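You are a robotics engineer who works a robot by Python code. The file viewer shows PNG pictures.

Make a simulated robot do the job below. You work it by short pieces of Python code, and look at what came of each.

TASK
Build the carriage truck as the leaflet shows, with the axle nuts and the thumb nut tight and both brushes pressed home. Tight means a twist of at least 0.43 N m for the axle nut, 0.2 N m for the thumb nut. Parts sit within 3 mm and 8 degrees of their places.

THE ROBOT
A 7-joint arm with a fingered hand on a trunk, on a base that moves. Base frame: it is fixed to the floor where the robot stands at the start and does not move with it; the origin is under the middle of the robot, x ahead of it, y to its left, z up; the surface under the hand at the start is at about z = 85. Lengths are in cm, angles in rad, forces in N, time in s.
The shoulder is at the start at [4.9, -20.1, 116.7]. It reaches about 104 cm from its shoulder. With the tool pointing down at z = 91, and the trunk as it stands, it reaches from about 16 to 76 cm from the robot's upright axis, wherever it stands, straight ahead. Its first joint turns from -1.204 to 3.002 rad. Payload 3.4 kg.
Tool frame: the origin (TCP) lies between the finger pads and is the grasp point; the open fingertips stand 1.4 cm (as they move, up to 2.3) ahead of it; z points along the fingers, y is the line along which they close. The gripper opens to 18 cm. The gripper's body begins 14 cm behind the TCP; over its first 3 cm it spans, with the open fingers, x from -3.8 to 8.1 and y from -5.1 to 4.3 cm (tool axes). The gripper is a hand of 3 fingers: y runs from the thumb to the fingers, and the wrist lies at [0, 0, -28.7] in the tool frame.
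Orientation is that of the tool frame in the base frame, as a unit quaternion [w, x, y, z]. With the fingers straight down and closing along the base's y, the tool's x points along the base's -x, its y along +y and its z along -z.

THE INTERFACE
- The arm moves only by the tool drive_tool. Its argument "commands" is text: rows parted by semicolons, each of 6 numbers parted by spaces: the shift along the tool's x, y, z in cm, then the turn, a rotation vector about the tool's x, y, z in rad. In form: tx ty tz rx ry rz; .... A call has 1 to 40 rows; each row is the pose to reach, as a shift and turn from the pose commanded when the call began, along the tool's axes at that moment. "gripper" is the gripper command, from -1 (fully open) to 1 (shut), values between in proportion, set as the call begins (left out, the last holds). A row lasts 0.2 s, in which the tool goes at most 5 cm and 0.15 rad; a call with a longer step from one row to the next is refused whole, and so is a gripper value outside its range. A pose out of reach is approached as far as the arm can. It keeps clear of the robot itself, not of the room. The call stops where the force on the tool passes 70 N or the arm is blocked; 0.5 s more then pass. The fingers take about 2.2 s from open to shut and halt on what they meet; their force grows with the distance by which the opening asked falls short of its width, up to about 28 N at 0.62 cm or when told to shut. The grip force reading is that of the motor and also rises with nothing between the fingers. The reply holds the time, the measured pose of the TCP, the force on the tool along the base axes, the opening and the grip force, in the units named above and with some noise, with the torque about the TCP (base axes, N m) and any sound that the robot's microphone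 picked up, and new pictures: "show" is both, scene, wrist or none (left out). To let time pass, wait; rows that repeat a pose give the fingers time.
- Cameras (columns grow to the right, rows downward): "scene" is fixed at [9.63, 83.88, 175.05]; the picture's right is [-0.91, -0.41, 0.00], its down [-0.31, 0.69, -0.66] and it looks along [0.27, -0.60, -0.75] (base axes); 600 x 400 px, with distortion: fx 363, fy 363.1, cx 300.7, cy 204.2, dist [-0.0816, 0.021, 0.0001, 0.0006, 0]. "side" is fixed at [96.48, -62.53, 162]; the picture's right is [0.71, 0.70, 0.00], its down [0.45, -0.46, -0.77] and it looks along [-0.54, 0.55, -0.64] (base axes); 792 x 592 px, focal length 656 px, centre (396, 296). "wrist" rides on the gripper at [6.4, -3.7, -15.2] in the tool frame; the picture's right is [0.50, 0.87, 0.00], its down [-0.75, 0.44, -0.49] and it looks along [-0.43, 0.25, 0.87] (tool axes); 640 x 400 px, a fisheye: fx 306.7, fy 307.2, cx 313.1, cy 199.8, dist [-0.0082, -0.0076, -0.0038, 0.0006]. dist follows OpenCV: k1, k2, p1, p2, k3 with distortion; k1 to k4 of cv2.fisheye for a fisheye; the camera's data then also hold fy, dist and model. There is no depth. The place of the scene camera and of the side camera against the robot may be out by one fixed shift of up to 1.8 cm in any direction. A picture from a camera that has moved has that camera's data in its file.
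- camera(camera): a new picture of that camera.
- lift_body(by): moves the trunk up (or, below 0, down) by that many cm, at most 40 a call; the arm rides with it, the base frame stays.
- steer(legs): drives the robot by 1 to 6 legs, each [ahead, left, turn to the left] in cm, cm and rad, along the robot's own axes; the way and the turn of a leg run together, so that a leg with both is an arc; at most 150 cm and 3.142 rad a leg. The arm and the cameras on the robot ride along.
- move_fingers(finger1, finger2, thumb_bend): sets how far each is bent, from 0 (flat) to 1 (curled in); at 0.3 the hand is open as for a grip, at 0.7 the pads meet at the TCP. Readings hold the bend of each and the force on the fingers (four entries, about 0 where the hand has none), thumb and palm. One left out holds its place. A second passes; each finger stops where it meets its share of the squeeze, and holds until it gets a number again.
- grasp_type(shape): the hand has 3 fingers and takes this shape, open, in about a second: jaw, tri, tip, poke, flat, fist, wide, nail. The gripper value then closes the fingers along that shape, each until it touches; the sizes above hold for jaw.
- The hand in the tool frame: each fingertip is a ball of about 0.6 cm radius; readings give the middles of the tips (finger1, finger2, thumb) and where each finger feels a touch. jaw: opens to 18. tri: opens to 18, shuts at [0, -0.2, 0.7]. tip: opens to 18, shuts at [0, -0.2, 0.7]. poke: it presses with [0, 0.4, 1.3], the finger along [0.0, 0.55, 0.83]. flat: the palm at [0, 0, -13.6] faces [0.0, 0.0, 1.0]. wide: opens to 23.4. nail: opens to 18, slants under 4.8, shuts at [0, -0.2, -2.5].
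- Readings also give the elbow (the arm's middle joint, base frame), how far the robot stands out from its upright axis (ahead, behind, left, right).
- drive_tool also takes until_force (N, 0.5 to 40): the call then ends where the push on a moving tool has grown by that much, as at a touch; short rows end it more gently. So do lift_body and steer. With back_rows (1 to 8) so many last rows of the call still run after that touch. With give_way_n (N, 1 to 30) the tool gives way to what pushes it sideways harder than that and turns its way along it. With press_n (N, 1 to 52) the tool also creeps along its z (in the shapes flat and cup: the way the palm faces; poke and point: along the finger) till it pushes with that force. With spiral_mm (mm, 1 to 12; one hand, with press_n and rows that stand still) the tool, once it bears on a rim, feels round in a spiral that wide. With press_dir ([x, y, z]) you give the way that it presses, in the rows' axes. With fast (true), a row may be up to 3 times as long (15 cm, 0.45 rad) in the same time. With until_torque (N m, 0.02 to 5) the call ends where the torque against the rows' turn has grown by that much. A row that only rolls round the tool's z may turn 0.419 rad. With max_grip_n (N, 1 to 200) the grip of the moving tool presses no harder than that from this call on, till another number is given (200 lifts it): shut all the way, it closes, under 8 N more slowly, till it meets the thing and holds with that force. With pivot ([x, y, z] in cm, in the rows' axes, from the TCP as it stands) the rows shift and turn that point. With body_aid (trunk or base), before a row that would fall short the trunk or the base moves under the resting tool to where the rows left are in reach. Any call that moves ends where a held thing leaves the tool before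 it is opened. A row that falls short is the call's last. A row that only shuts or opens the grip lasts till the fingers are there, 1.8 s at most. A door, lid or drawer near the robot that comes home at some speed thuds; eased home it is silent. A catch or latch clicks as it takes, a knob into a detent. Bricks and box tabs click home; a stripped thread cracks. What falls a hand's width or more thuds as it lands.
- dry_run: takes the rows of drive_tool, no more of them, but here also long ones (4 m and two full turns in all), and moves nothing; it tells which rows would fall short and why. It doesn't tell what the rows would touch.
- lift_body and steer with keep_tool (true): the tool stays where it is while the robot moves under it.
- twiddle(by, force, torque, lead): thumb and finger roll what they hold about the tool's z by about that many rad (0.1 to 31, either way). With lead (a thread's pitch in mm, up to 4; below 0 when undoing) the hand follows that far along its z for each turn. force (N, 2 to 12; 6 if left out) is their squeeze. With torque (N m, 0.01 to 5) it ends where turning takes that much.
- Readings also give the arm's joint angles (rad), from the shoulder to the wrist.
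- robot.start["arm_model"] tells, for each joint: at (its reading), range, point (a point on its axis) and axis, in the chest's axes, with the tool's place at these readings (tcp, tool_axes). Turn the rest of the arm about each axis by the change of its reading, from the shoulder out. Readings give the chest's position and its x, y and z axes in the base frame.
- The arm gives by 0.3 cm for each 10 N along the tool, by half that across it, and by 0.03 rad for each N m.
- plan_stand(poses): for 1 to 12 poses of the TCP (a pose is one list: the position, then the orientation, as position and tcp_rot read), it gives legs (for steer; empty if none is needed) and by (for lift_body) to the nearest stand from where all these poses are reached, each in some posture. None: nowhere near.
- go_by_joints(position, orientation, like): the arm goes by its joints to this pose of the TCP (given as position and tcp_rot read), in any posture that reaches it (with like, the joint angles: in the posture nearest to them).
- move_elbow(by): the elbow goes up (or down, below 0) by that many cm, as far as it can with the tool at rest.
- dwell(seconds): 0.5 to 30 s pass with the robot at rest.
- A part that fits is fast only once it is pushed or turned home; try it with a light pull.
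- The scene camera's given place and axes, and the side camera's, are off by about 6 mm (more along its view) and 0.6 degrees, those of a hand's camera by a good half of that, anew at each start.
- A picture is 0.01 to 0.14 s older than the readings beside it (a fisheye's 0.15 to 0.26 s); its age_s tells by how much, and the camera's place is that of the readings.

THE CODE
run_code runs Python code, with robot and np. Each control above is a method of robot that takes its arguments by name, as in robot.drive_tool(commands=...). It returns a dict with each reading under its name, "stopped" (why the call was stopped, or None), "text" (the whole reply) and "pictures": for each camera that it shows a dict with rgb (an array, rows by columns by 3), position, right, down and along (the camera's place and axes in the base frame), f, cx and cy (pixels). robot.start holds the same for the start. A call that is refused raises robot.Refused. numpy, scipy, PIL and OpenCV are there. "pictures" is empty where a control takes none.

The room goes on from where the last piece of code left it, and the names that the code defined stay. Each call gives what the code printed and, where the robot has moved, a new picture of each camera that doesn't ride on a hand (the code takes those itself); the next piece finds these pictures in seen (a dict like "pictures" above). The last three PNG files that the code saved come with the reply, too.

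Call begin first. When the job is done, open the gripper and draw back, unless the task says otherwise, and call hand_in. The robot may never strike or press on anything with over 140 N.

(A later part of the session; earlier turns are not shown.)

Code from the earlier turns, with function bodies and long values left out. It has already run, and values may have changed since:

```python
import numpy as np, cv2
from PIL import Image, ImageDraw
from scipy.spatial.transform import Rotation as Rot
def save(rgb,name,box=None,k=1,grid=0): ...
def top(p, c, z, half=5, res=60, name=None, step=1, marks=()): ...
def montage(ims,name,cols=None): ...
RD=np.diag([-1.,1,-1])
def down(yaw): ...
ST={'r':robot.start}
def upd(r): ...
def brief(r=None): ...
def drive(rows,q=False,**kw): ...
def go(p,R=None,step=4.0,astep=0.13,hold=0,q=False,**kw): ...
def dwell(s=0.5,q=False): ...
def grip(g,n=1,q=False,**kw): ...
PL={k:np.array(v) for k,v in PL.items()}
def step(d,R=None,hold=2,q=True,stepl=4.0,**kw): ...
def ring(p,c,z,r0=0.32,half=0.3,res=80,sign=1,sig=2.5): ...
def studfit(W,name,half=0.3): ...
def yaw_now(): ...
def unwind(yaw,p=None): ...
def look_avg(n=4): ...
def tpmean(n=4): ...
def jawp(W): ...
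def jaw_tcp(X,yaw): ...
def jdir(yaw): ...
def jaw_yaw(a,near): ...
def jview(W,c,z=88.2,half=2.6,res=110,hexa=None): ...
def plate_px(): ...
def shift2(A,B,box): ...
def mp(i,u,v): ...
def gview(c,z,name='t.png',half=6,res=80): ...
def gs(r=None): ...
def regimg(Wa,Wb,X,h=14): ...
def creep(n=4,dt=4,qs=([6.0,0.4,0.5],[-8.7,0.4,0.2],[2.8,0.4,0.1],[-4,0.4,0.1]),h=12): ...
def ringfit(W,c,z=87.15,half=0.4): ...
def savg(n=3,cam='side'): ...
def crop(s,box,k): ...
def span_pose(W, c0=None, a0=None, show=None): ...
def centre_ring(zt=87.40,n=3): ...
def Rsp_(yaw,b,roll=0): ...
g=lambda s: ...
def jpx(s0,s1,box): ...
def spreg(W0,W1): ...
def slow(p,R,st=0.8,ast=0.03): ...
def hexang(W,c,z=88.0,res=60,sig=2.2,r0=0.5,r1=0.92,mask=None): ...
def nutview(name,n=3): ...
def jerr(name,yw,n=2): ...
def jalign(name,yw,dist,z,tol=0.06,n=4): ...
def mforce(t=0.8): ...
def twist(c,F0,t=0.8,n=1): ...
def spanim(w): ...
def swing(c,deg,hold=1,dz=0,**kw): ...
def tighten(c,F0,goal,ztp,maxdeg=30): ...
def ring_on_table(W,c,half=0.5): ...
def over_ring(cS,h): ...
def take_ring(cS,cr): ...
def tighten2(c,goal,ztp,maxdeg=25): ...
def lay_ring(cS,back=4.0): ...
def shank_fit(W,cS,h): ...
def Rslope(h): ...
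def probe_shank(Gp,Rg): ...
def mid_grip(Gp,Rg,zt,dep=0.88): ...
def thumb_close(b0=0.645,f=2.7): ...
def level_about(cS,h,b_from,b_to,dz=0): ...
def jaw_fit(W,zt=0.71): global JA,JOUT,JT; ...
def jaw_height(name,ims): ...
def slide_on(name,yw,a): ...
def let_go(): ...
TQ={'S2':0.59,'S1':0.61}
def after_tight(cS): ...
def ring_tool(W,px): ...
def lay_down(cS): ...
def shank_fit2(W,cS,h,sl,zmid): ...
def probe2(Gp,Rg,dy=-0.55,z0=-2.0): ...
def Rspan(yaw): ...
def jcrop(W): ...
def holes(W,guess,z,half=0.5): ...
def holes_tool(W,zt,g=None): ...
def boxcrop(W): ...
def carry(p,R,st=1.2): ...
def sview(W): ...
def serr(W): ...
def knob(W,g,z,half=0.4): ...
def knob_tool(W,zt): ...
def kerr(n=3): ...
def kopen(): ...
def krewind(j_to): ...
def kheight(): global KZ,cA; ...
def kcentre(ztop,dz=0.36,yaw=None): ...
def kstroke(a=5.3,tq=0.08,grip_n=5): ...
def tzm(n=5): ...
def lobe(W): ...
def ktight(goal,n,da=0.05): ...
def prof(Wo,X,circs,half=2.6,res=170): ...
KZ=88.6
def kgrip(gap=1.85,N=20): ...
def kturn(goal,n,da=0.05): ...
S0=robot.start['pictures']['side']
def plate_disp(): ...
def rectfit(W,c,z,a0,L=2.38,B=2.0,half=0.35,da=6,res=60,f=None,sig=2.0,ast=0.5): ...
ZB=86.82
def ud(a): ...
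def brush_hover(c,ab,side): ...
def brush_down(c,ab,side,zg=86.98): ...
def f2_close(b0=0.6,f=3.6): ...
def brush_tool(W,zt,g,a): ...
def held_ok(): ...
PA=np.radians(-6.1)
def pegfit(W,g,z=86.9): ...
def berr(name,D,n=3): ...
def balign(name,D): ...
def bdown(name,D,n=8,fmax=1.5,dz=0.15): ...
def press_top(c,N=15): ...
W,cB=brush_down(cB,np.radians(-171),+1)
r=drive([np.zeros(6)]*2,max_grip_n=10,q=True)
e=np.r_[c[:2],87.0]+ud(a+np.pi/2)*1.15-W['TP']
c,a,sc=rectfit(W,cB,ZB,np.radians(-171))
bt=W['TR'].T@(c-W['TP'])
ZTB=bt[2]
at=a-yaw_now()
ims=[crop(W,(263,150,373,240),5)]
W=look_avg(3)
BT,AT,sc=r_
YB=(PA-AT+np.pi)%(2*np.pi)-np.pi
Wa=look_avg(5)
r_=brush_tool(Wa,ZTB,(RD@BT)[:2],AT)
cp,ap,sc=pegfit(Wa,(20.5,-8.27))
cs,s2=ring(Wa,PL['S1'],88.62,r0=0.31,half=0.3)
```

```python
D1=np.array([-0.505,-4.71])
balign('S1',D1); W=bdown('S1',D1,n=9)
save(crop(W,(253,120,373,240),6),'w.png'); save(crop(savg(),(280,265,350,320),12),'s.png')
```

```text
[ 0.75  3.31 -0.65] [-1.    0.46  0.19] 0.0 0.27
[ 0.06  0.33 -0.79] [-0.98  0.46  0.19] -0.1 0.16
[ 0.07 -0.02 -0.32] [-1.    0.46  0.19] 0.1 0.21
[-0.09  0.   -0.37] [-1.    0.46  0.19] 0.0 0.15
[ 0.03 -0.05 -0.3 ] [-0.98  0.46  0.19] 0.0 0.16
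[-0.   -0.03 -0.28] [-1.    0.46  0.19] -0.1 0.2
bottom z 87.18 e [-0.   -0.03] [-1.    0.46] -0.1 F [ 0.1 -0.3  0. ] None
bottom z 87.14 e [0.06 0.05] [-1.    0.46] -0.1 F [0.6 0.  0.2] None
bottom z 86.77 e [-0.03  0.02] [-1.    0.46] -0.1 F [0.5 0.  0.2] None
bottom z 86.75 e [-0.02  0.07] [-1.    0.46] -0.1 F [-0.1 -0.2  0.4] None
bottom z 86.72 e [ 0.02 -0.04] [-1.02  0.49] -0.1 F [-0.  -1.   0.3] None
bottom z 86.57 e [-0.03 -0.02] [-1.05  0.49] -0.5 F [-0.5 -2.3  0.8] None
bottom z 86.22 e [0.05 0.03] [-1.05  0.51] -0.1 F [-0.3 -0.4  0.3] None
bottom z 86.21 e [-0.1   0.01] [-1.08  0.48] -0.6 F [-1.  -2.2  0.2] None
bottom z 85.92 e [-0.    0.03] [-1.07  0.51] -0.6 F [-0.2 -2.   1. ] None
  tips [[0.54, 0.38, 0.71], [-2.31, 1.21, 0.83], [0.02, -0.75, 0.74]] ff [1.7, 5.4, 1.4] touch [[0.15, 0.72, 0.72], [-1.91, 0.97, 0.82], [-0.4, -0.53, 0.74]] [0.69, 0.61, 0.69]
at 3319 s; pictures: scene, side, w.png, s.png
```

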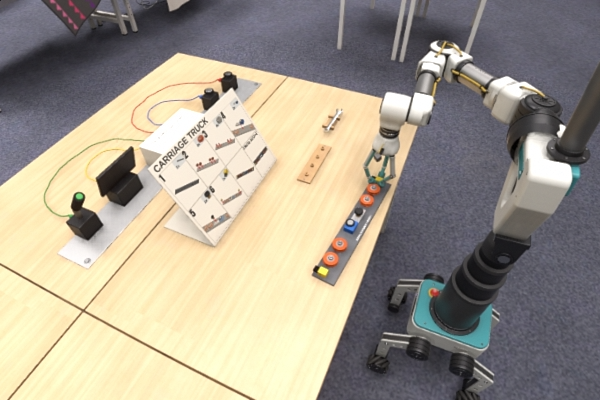

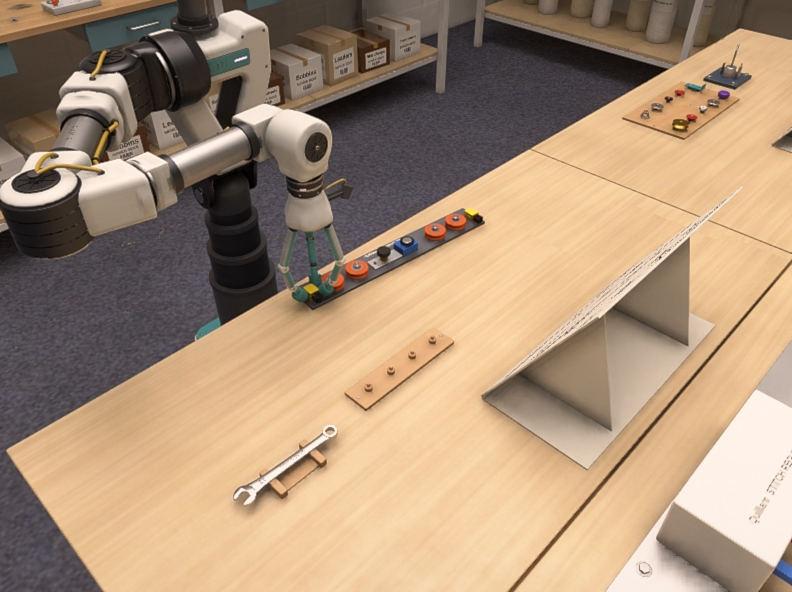

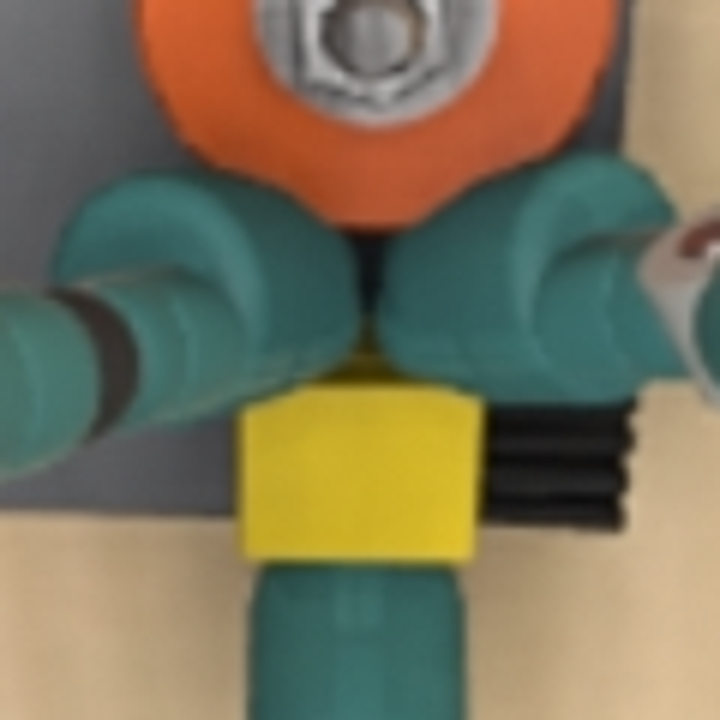

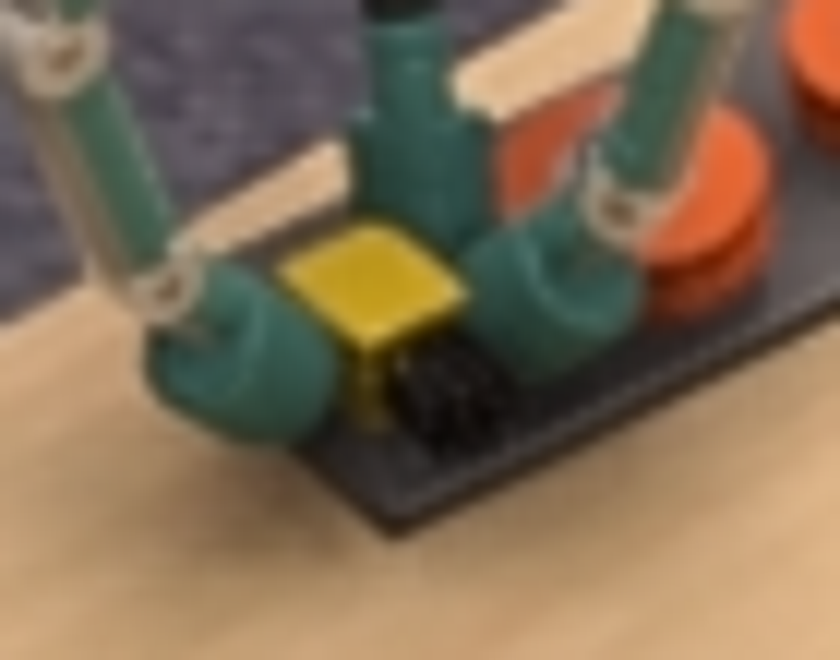

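```python
step([0,-0.08,0],stepl=0.04); heard=[]
for k in range(6):
    r=step([0,0,-0.07],stepl=0.04,until_force=4); heard.append(r.get('heard')); F,T=mforce(0.6); heard.append(ST['r'].get('heard')); print(tpmean(1).round(2),F.round(1),heard[-2:]); gs()
    if any(heard) or F[2]>4: break
if any(heard):
    for k in range(7):
        r=step([0,0,0.08],stepl=0.04); F,T=mforce(0.6); print('pull',tpmean(1).round(2),F.round(1),r.get('heard'))
        if F[2]<-1.5: break
```

```text
[20.77 -7.25 87.77] [ 0.1 -0.1 -0.2] [None, None]
  tips [[0.63, 0.41, 0.7], [-2.31, 1.21, 0.83], [0.02, -0.75, 0.74]] ff [2.1, 4.4, 2.3] touch [[0.19, 0.73, 0.77], [-1.87, 0.96, 0.82], [-0.41, -0.68, 0.7]] [0.69, 0.61, 0.69]
[20.82 -7.23 87.85] [-0.3 -0.2  0.8] [None, None]
  tips [[0.6, 0.45, 0.66], [-2.31, 1.21, 0.83], [0.02, -0.75, 0.74]] ff [2.2, 4.4, 2.3] touch [[0.23, 0.71, 0.72], [-1.92, 1.02, 0.83], [-0.44, -0.62, 0.76]] [0.69, 0.61, 0.69]
[20.77 -7.23 87.71] [-0.3  0.1  2.6] [None, None]
  tips [[0.6, 0.45, 0.66], [-2.31, 1.21, 0.83], [0.02, -0.75, 0.74]] ff [2.3, 4.7, 2.3] touch [[0.24, 0.73, 0.69], [-1.89, 0.98, 0.78], [-0.43, -0.59, 0.72]] [0.69, 0.61, 0.69]
[20.77 -7.24 87.71] [-0.1 -0.1  2.6] [None, None]
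  tips [[0.6, 0.45, 0.66], [-2.31, 1.21, 0.83], [0.02, -0.75, 0.74]] ff [2.1, 4.7, 2.3] touch [[0.16, 0.66, 0.63], [-1.88, 1.03, 0.86], [-0.36, -0.59, 0.68]] [0.69, 0.61, 0.69]
[20.73 -7.18 87.66] [-0.5 -1.5  4.6] ['snap', None]
  tips [[0.6, 0.45, 0.66], [-2.31, 1.21, 0.83], [0.02, -0.75, 0.74]] ff [2.0, 5.3, 1.9] touch [[0.2, 0.55, 0.69], [-1.87, 1.03, 0.83], [-0.43, -0.57, 0.72]] [0.7, 0.61, 0.69]
pull [20.74 -7.2  87.68] [-0.8 -0.7  3.6] None
pull [20.79 -7.28 87.76] [-1.1 -0.4  1.5] None
pull [20.8  -7.28 87.76] [-1.4 -0.1  1.3] None
pull [20.76 -7.25 87.79] [0.2 1.2 0.3] None
pull [20.72 -7.3  87.84] [ 1.3 -0.1 -1.3] None
pull [20.76 -7.26 87.78] [-0.2  0.  -2. ] None
at 3337 s; pictures: scene, side
```

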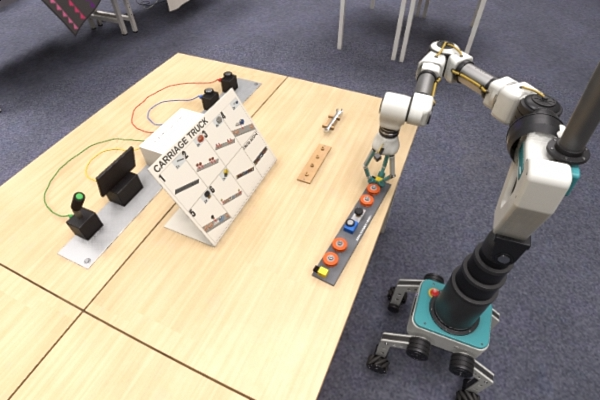

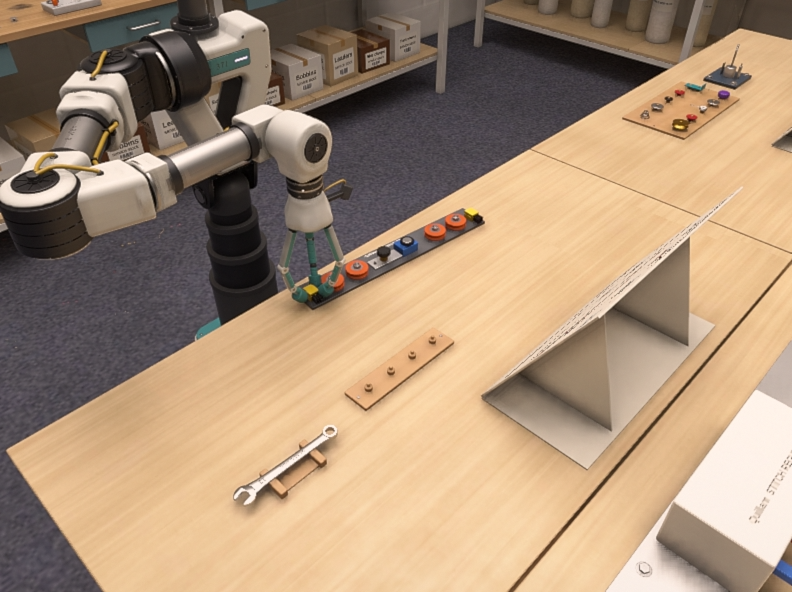

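```python
step([0,0,-0.15],stepl=0.05)
for b in (0.615,0.6,0.58): upd(robot.move_fingers(finger2=b))
gs(); step(ud(PA+np.pi/2)*0.08,stepl=0.04); r=step([0,0,2.6],stepl=0.2,until_force=3); brief()
grip(0.3,q=True)
W=look_avg(4); c,a,sc=rectfit(W,(20.55,-8.25),87.65,PA); print(c,np.degrees(a),sc)
press_top(c)
W=look_avg(4); print(rectfit(W,c,87.65,PA)); print(ST['r']['joint angles'],ST['r']['elbow'])
```

```text
tips [[0.81, 0.37, 0.65], [-3.14, 1.81, 0.71], [0.0, -0.84, 0.8]] ff [0.1, 0.1, 1.5] touch [None, None, [-0.34, -0.62, 0.75]] [0.69, 0.57, 0.7]
t 3346.8 p [20.68, -7.16, 90.46] z [ 0.006  0.005 -1.   ] yaw -2.174 F [-0.7, 0.0, -0.3] T [-0.01, -0.02, 0.02] gap 0.04 gf 0.0 ff [0.0, 0.0, 0.0, 0.0, 0.0, 0.0] stop None
[20.567 -8.333 87.65 ] -7.1 2.753181384652155
2.5 z [20.47 -8.38 89.11] [-1.5  0.4  3.3] None None [None, None, [-0.08, -1.03, 1.49]]
15 z [20.55 -8.29 89.08] [-1.3 -0.6 14.8] None None [[0.59, 0.44, 1.32], [-0.76, 0.37, 1.4], [-0.14, -0.91, 1.37]]
2.5 z [20.52 -8.36 89.09] [0.6 0.2 3. ] None None [[0.74, 0.48, 1.46], [-0.85, 0.36, 1.51], None]
(array([20.55 , -8.333, 87.65 ]), np.float64(-0.12391837689159739), 2.895821687422575)
[1.677, 0.831, -1.501, 2.433, 1.635, -1.616, 2.213] [11.89, -43.83, 118.5]
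at 3366 s; pictures: scene, side
```

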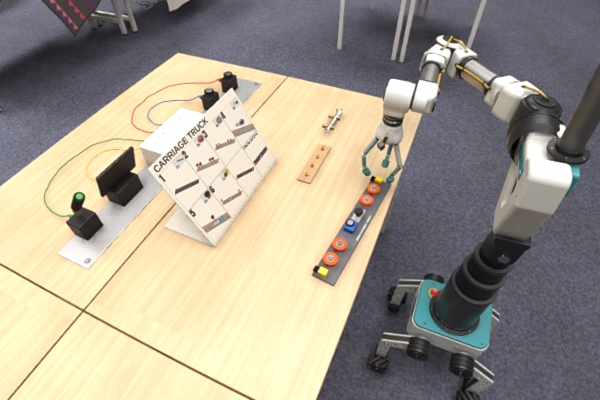

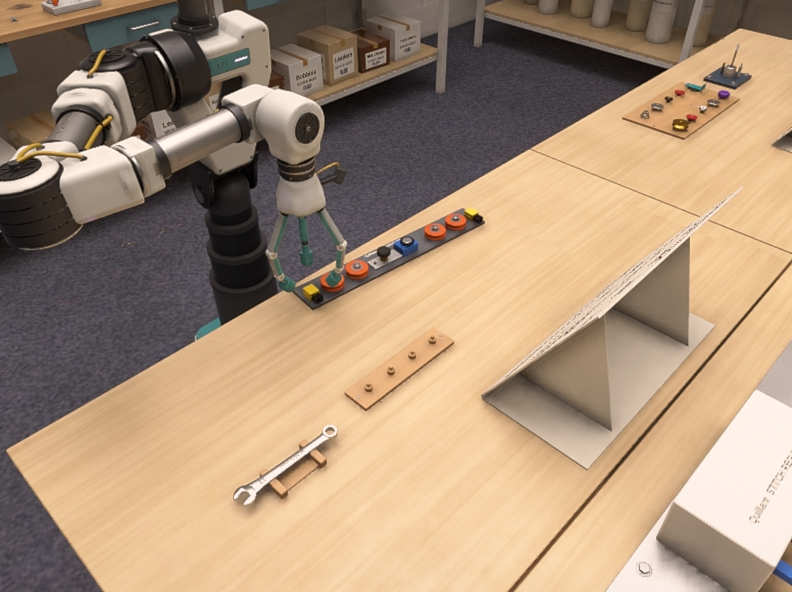

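```python
step([3,0,3],stepl=1); grip(-0.3,q=True); unwind(-0.55,np.array([27,-3,94.]))
PL['S1']=np.array([21.0,-3.6,88.7]); PL['S2']=np.array([21.63,2.15,88.7]); PL['S3']=np.array([23.83,22.07,88.7]); PL['S4']=np.array([24.45,27.83,88.7]); ims=[]
for nm,p in (('S1',(26,-3.8,92)),('S2',(26.5,2,92)),('T',(27,10,92)),('S3',(28.7,22,92)),('S4',(29.3,28.5,92))):
    go(p,down(-0.55),q=True,step=2,hold=3); W=look_avg(4)
    if nm=='T':
        cA=np.array([22.33,8.6]); print('T',knob(W,cA,KZ),lobe(W)); ims.append(top(W,(22.5,10.5),86.1,half=6,res=35))
    else:
        c,sc=studfit(W,nm); print(nm,c.round(2),round(sc,2),np.round(hexang(W,c),2)); ims.append(top(W,c[:2]+([0,-2] if nm=='S1' else [0,2] if nm=='S4' else [0,0]),87.5,half=4.2,res=50))
montage(ims,'m.png',3)
go([34,12,112],Rot.from_rotvec([0,0,0]).as_matrix()@down(-0.55),q=True,step=2.5,hold=3); grip(-1,q=True); W=look_avg(4); save(top(W,(24,12),86.5,half=25,res=22).crop((0,330,1100,830)),'t.png'); print(TQ)
```

```text
t 3371.3 p [26.99, -3.02, 94.26] z [-0.006 -0.    -1.   ] yaw -0.549 F [0.7, 1.1, 0.6] T [0.02, 0.0, 0.0] gap 11.73 gf 0.0 ff [0.1, 0.0, 0.1, 0.0, 0.1, 0.0] stop None
[1.667, 0.634, -1.429, 2.168, 1.663, -1.691, 0.525] [15.94, -37.49, 118.65]
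S1 [20.9  -3.64 88.7 ] 0.28 [1.87 0.24]
S2 [21.64  2.22 88.7 ] 0.27 [6.41 0.26]
T (array([22.31,  8.68, 88.6 ]), 0.20388294777887528, 1.14) (np.float64(5.9), np.float64(11.5))
S3 [23.76 22.08 88.7 ] 0.28 [42.94  0.23]
S4 [24.36 27.87 88.7 ] 0.26 [45.74  0.28]
{'S2': 0.59, 'S1': 0.61, 'S3': 0.61, 'S4': 0.62, 'T': 0.29}
at 3384 s; pictures: scene, side, m.png, t.png
```

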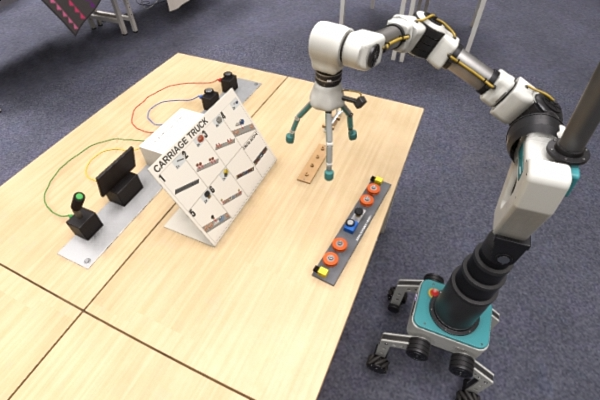

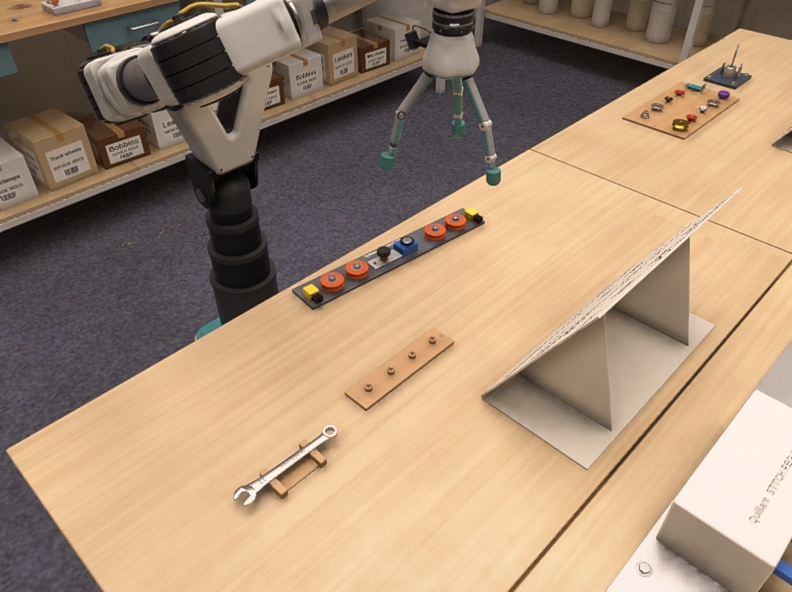

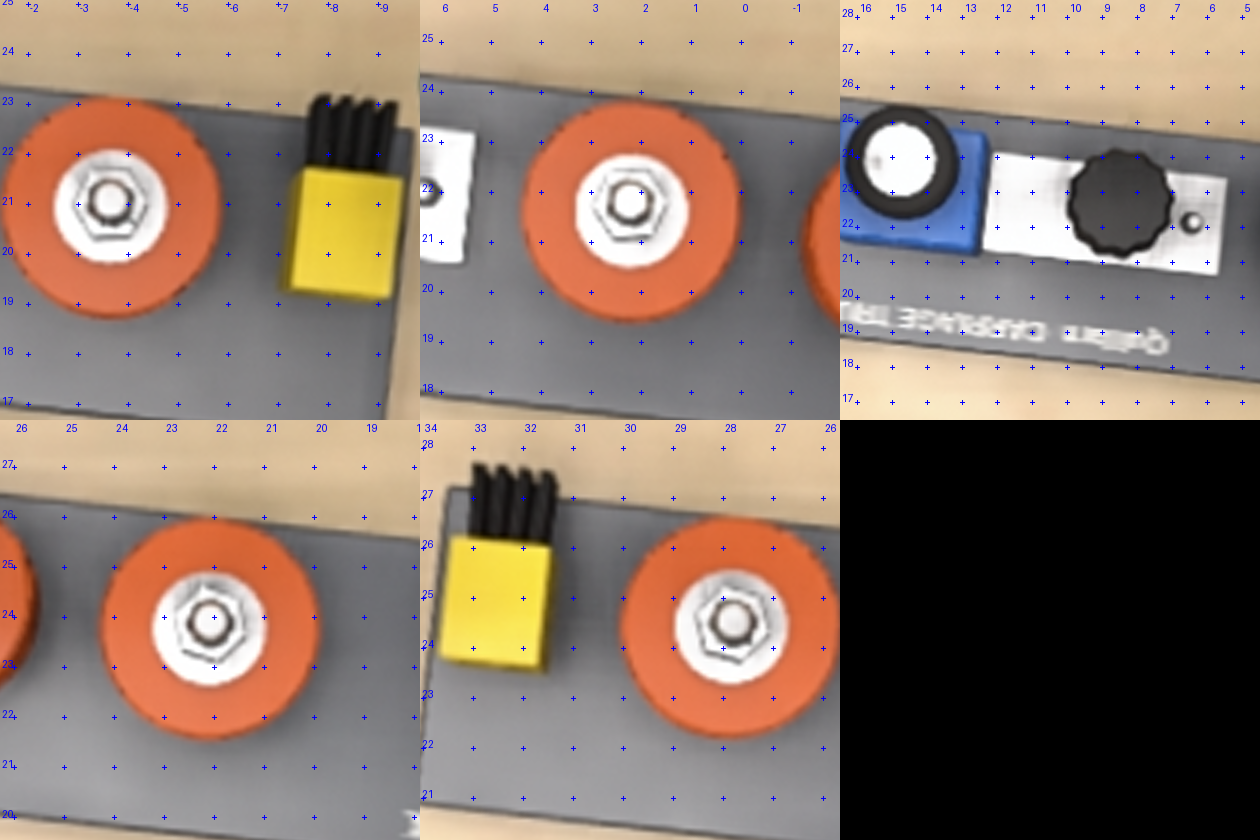

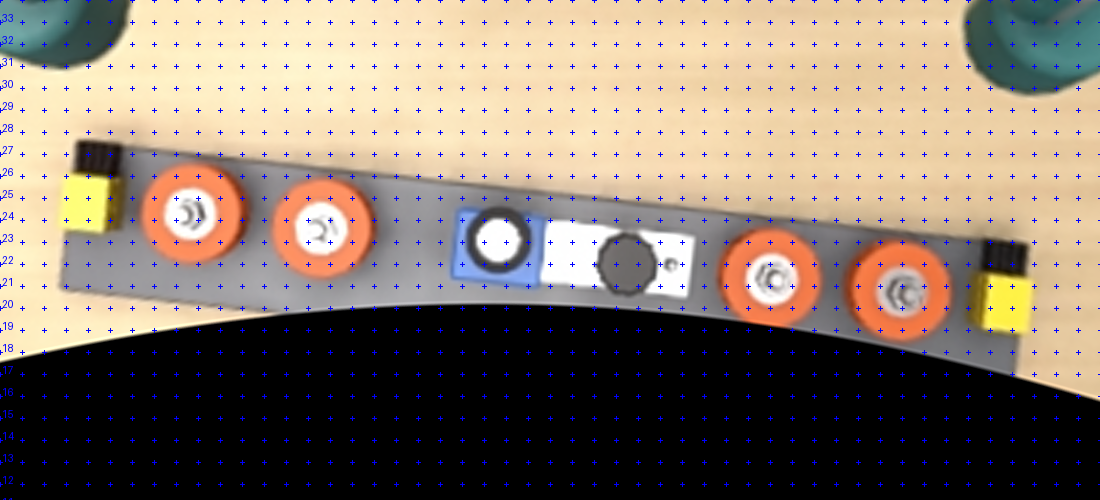

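```python
go([24,-22,112],down(-0.55),q=True,step=2.5,hold=3); dwell(2,q=True); brief()
s=savg(4); a=Image.fromarray(np.asarray(S0['rgb']).astype(np.uint8)).crop((0,170,792,592)); b=Image.fromarray(s['rgb'].astype(np.uint8)).crop((0,170,792,592)); montage([a,b],'cmp.png',1); print(plate_disp())
```

```text
t 3390.2 p [24.23, -22.15, 111.82] z [-0.003  0.003 -1.   ] yaw -0.549 F [-0.4, -0.4, -0.1] T [0.01, -0.02, 0.0] gap 18.01 gf 0.1 ff [0.1, 0.0, 0.0, 0.0, 0.0, 0.0] stop None
[(np.float32(0.68312377), np.float64(-0.05), np.float64(0.05)), (np.float32(1.8491317), np.float64(1.5), np.float64(0.5))]
at 3390 s; pictures: scene, side, cmp.png, m.png
```

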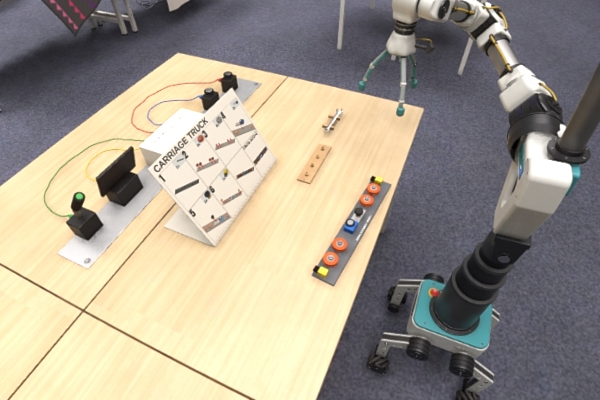

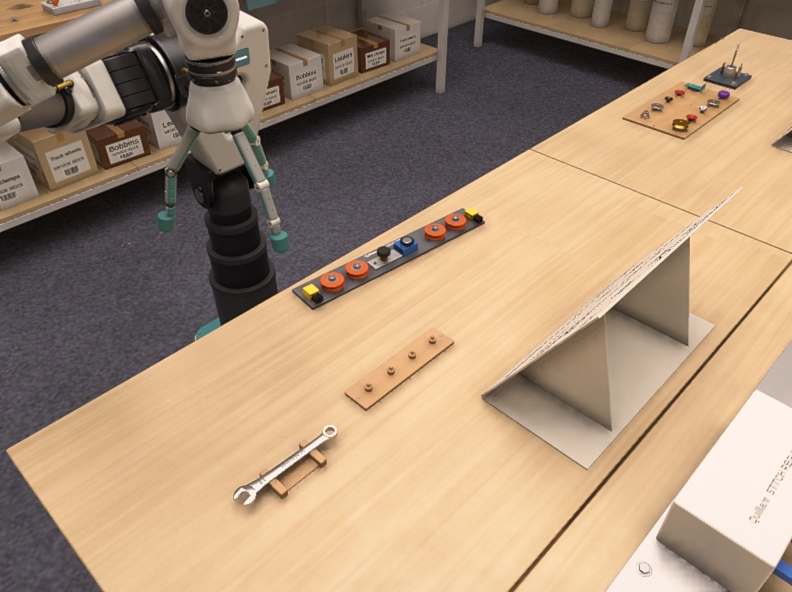

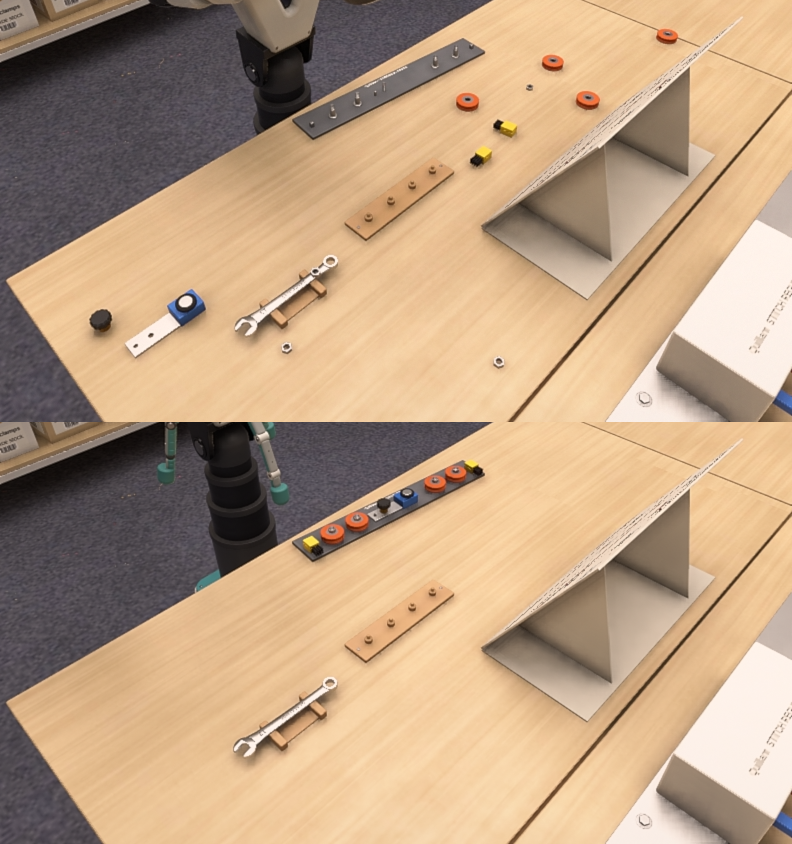

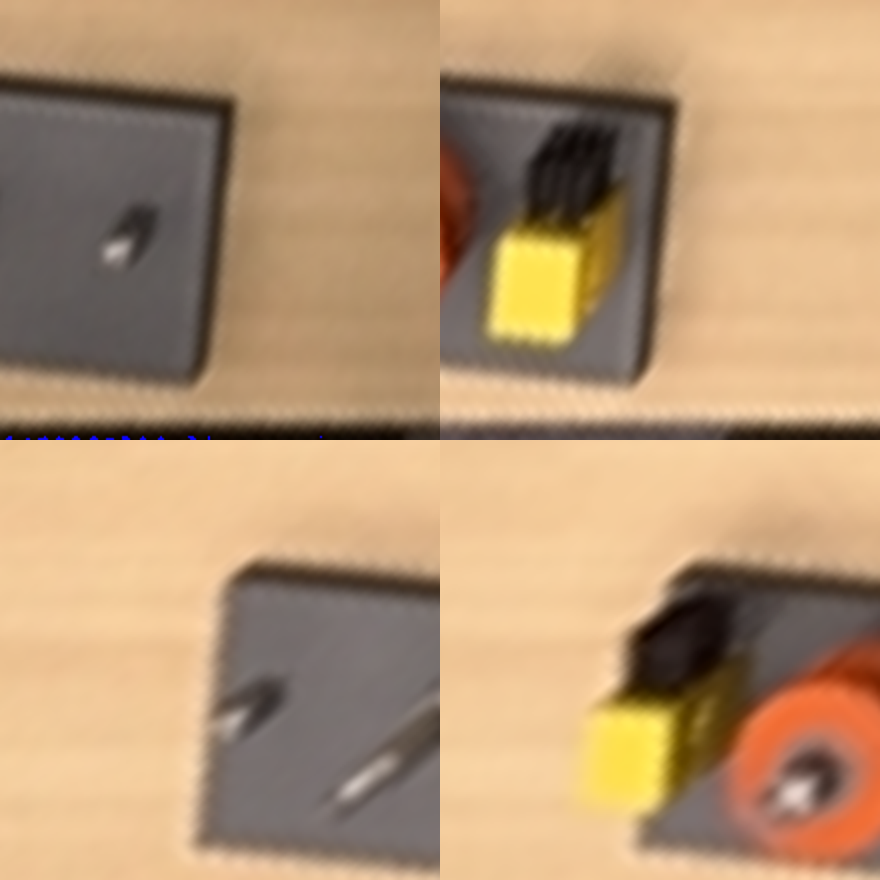

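Request:
hand_in()

```text
Handed in.
```

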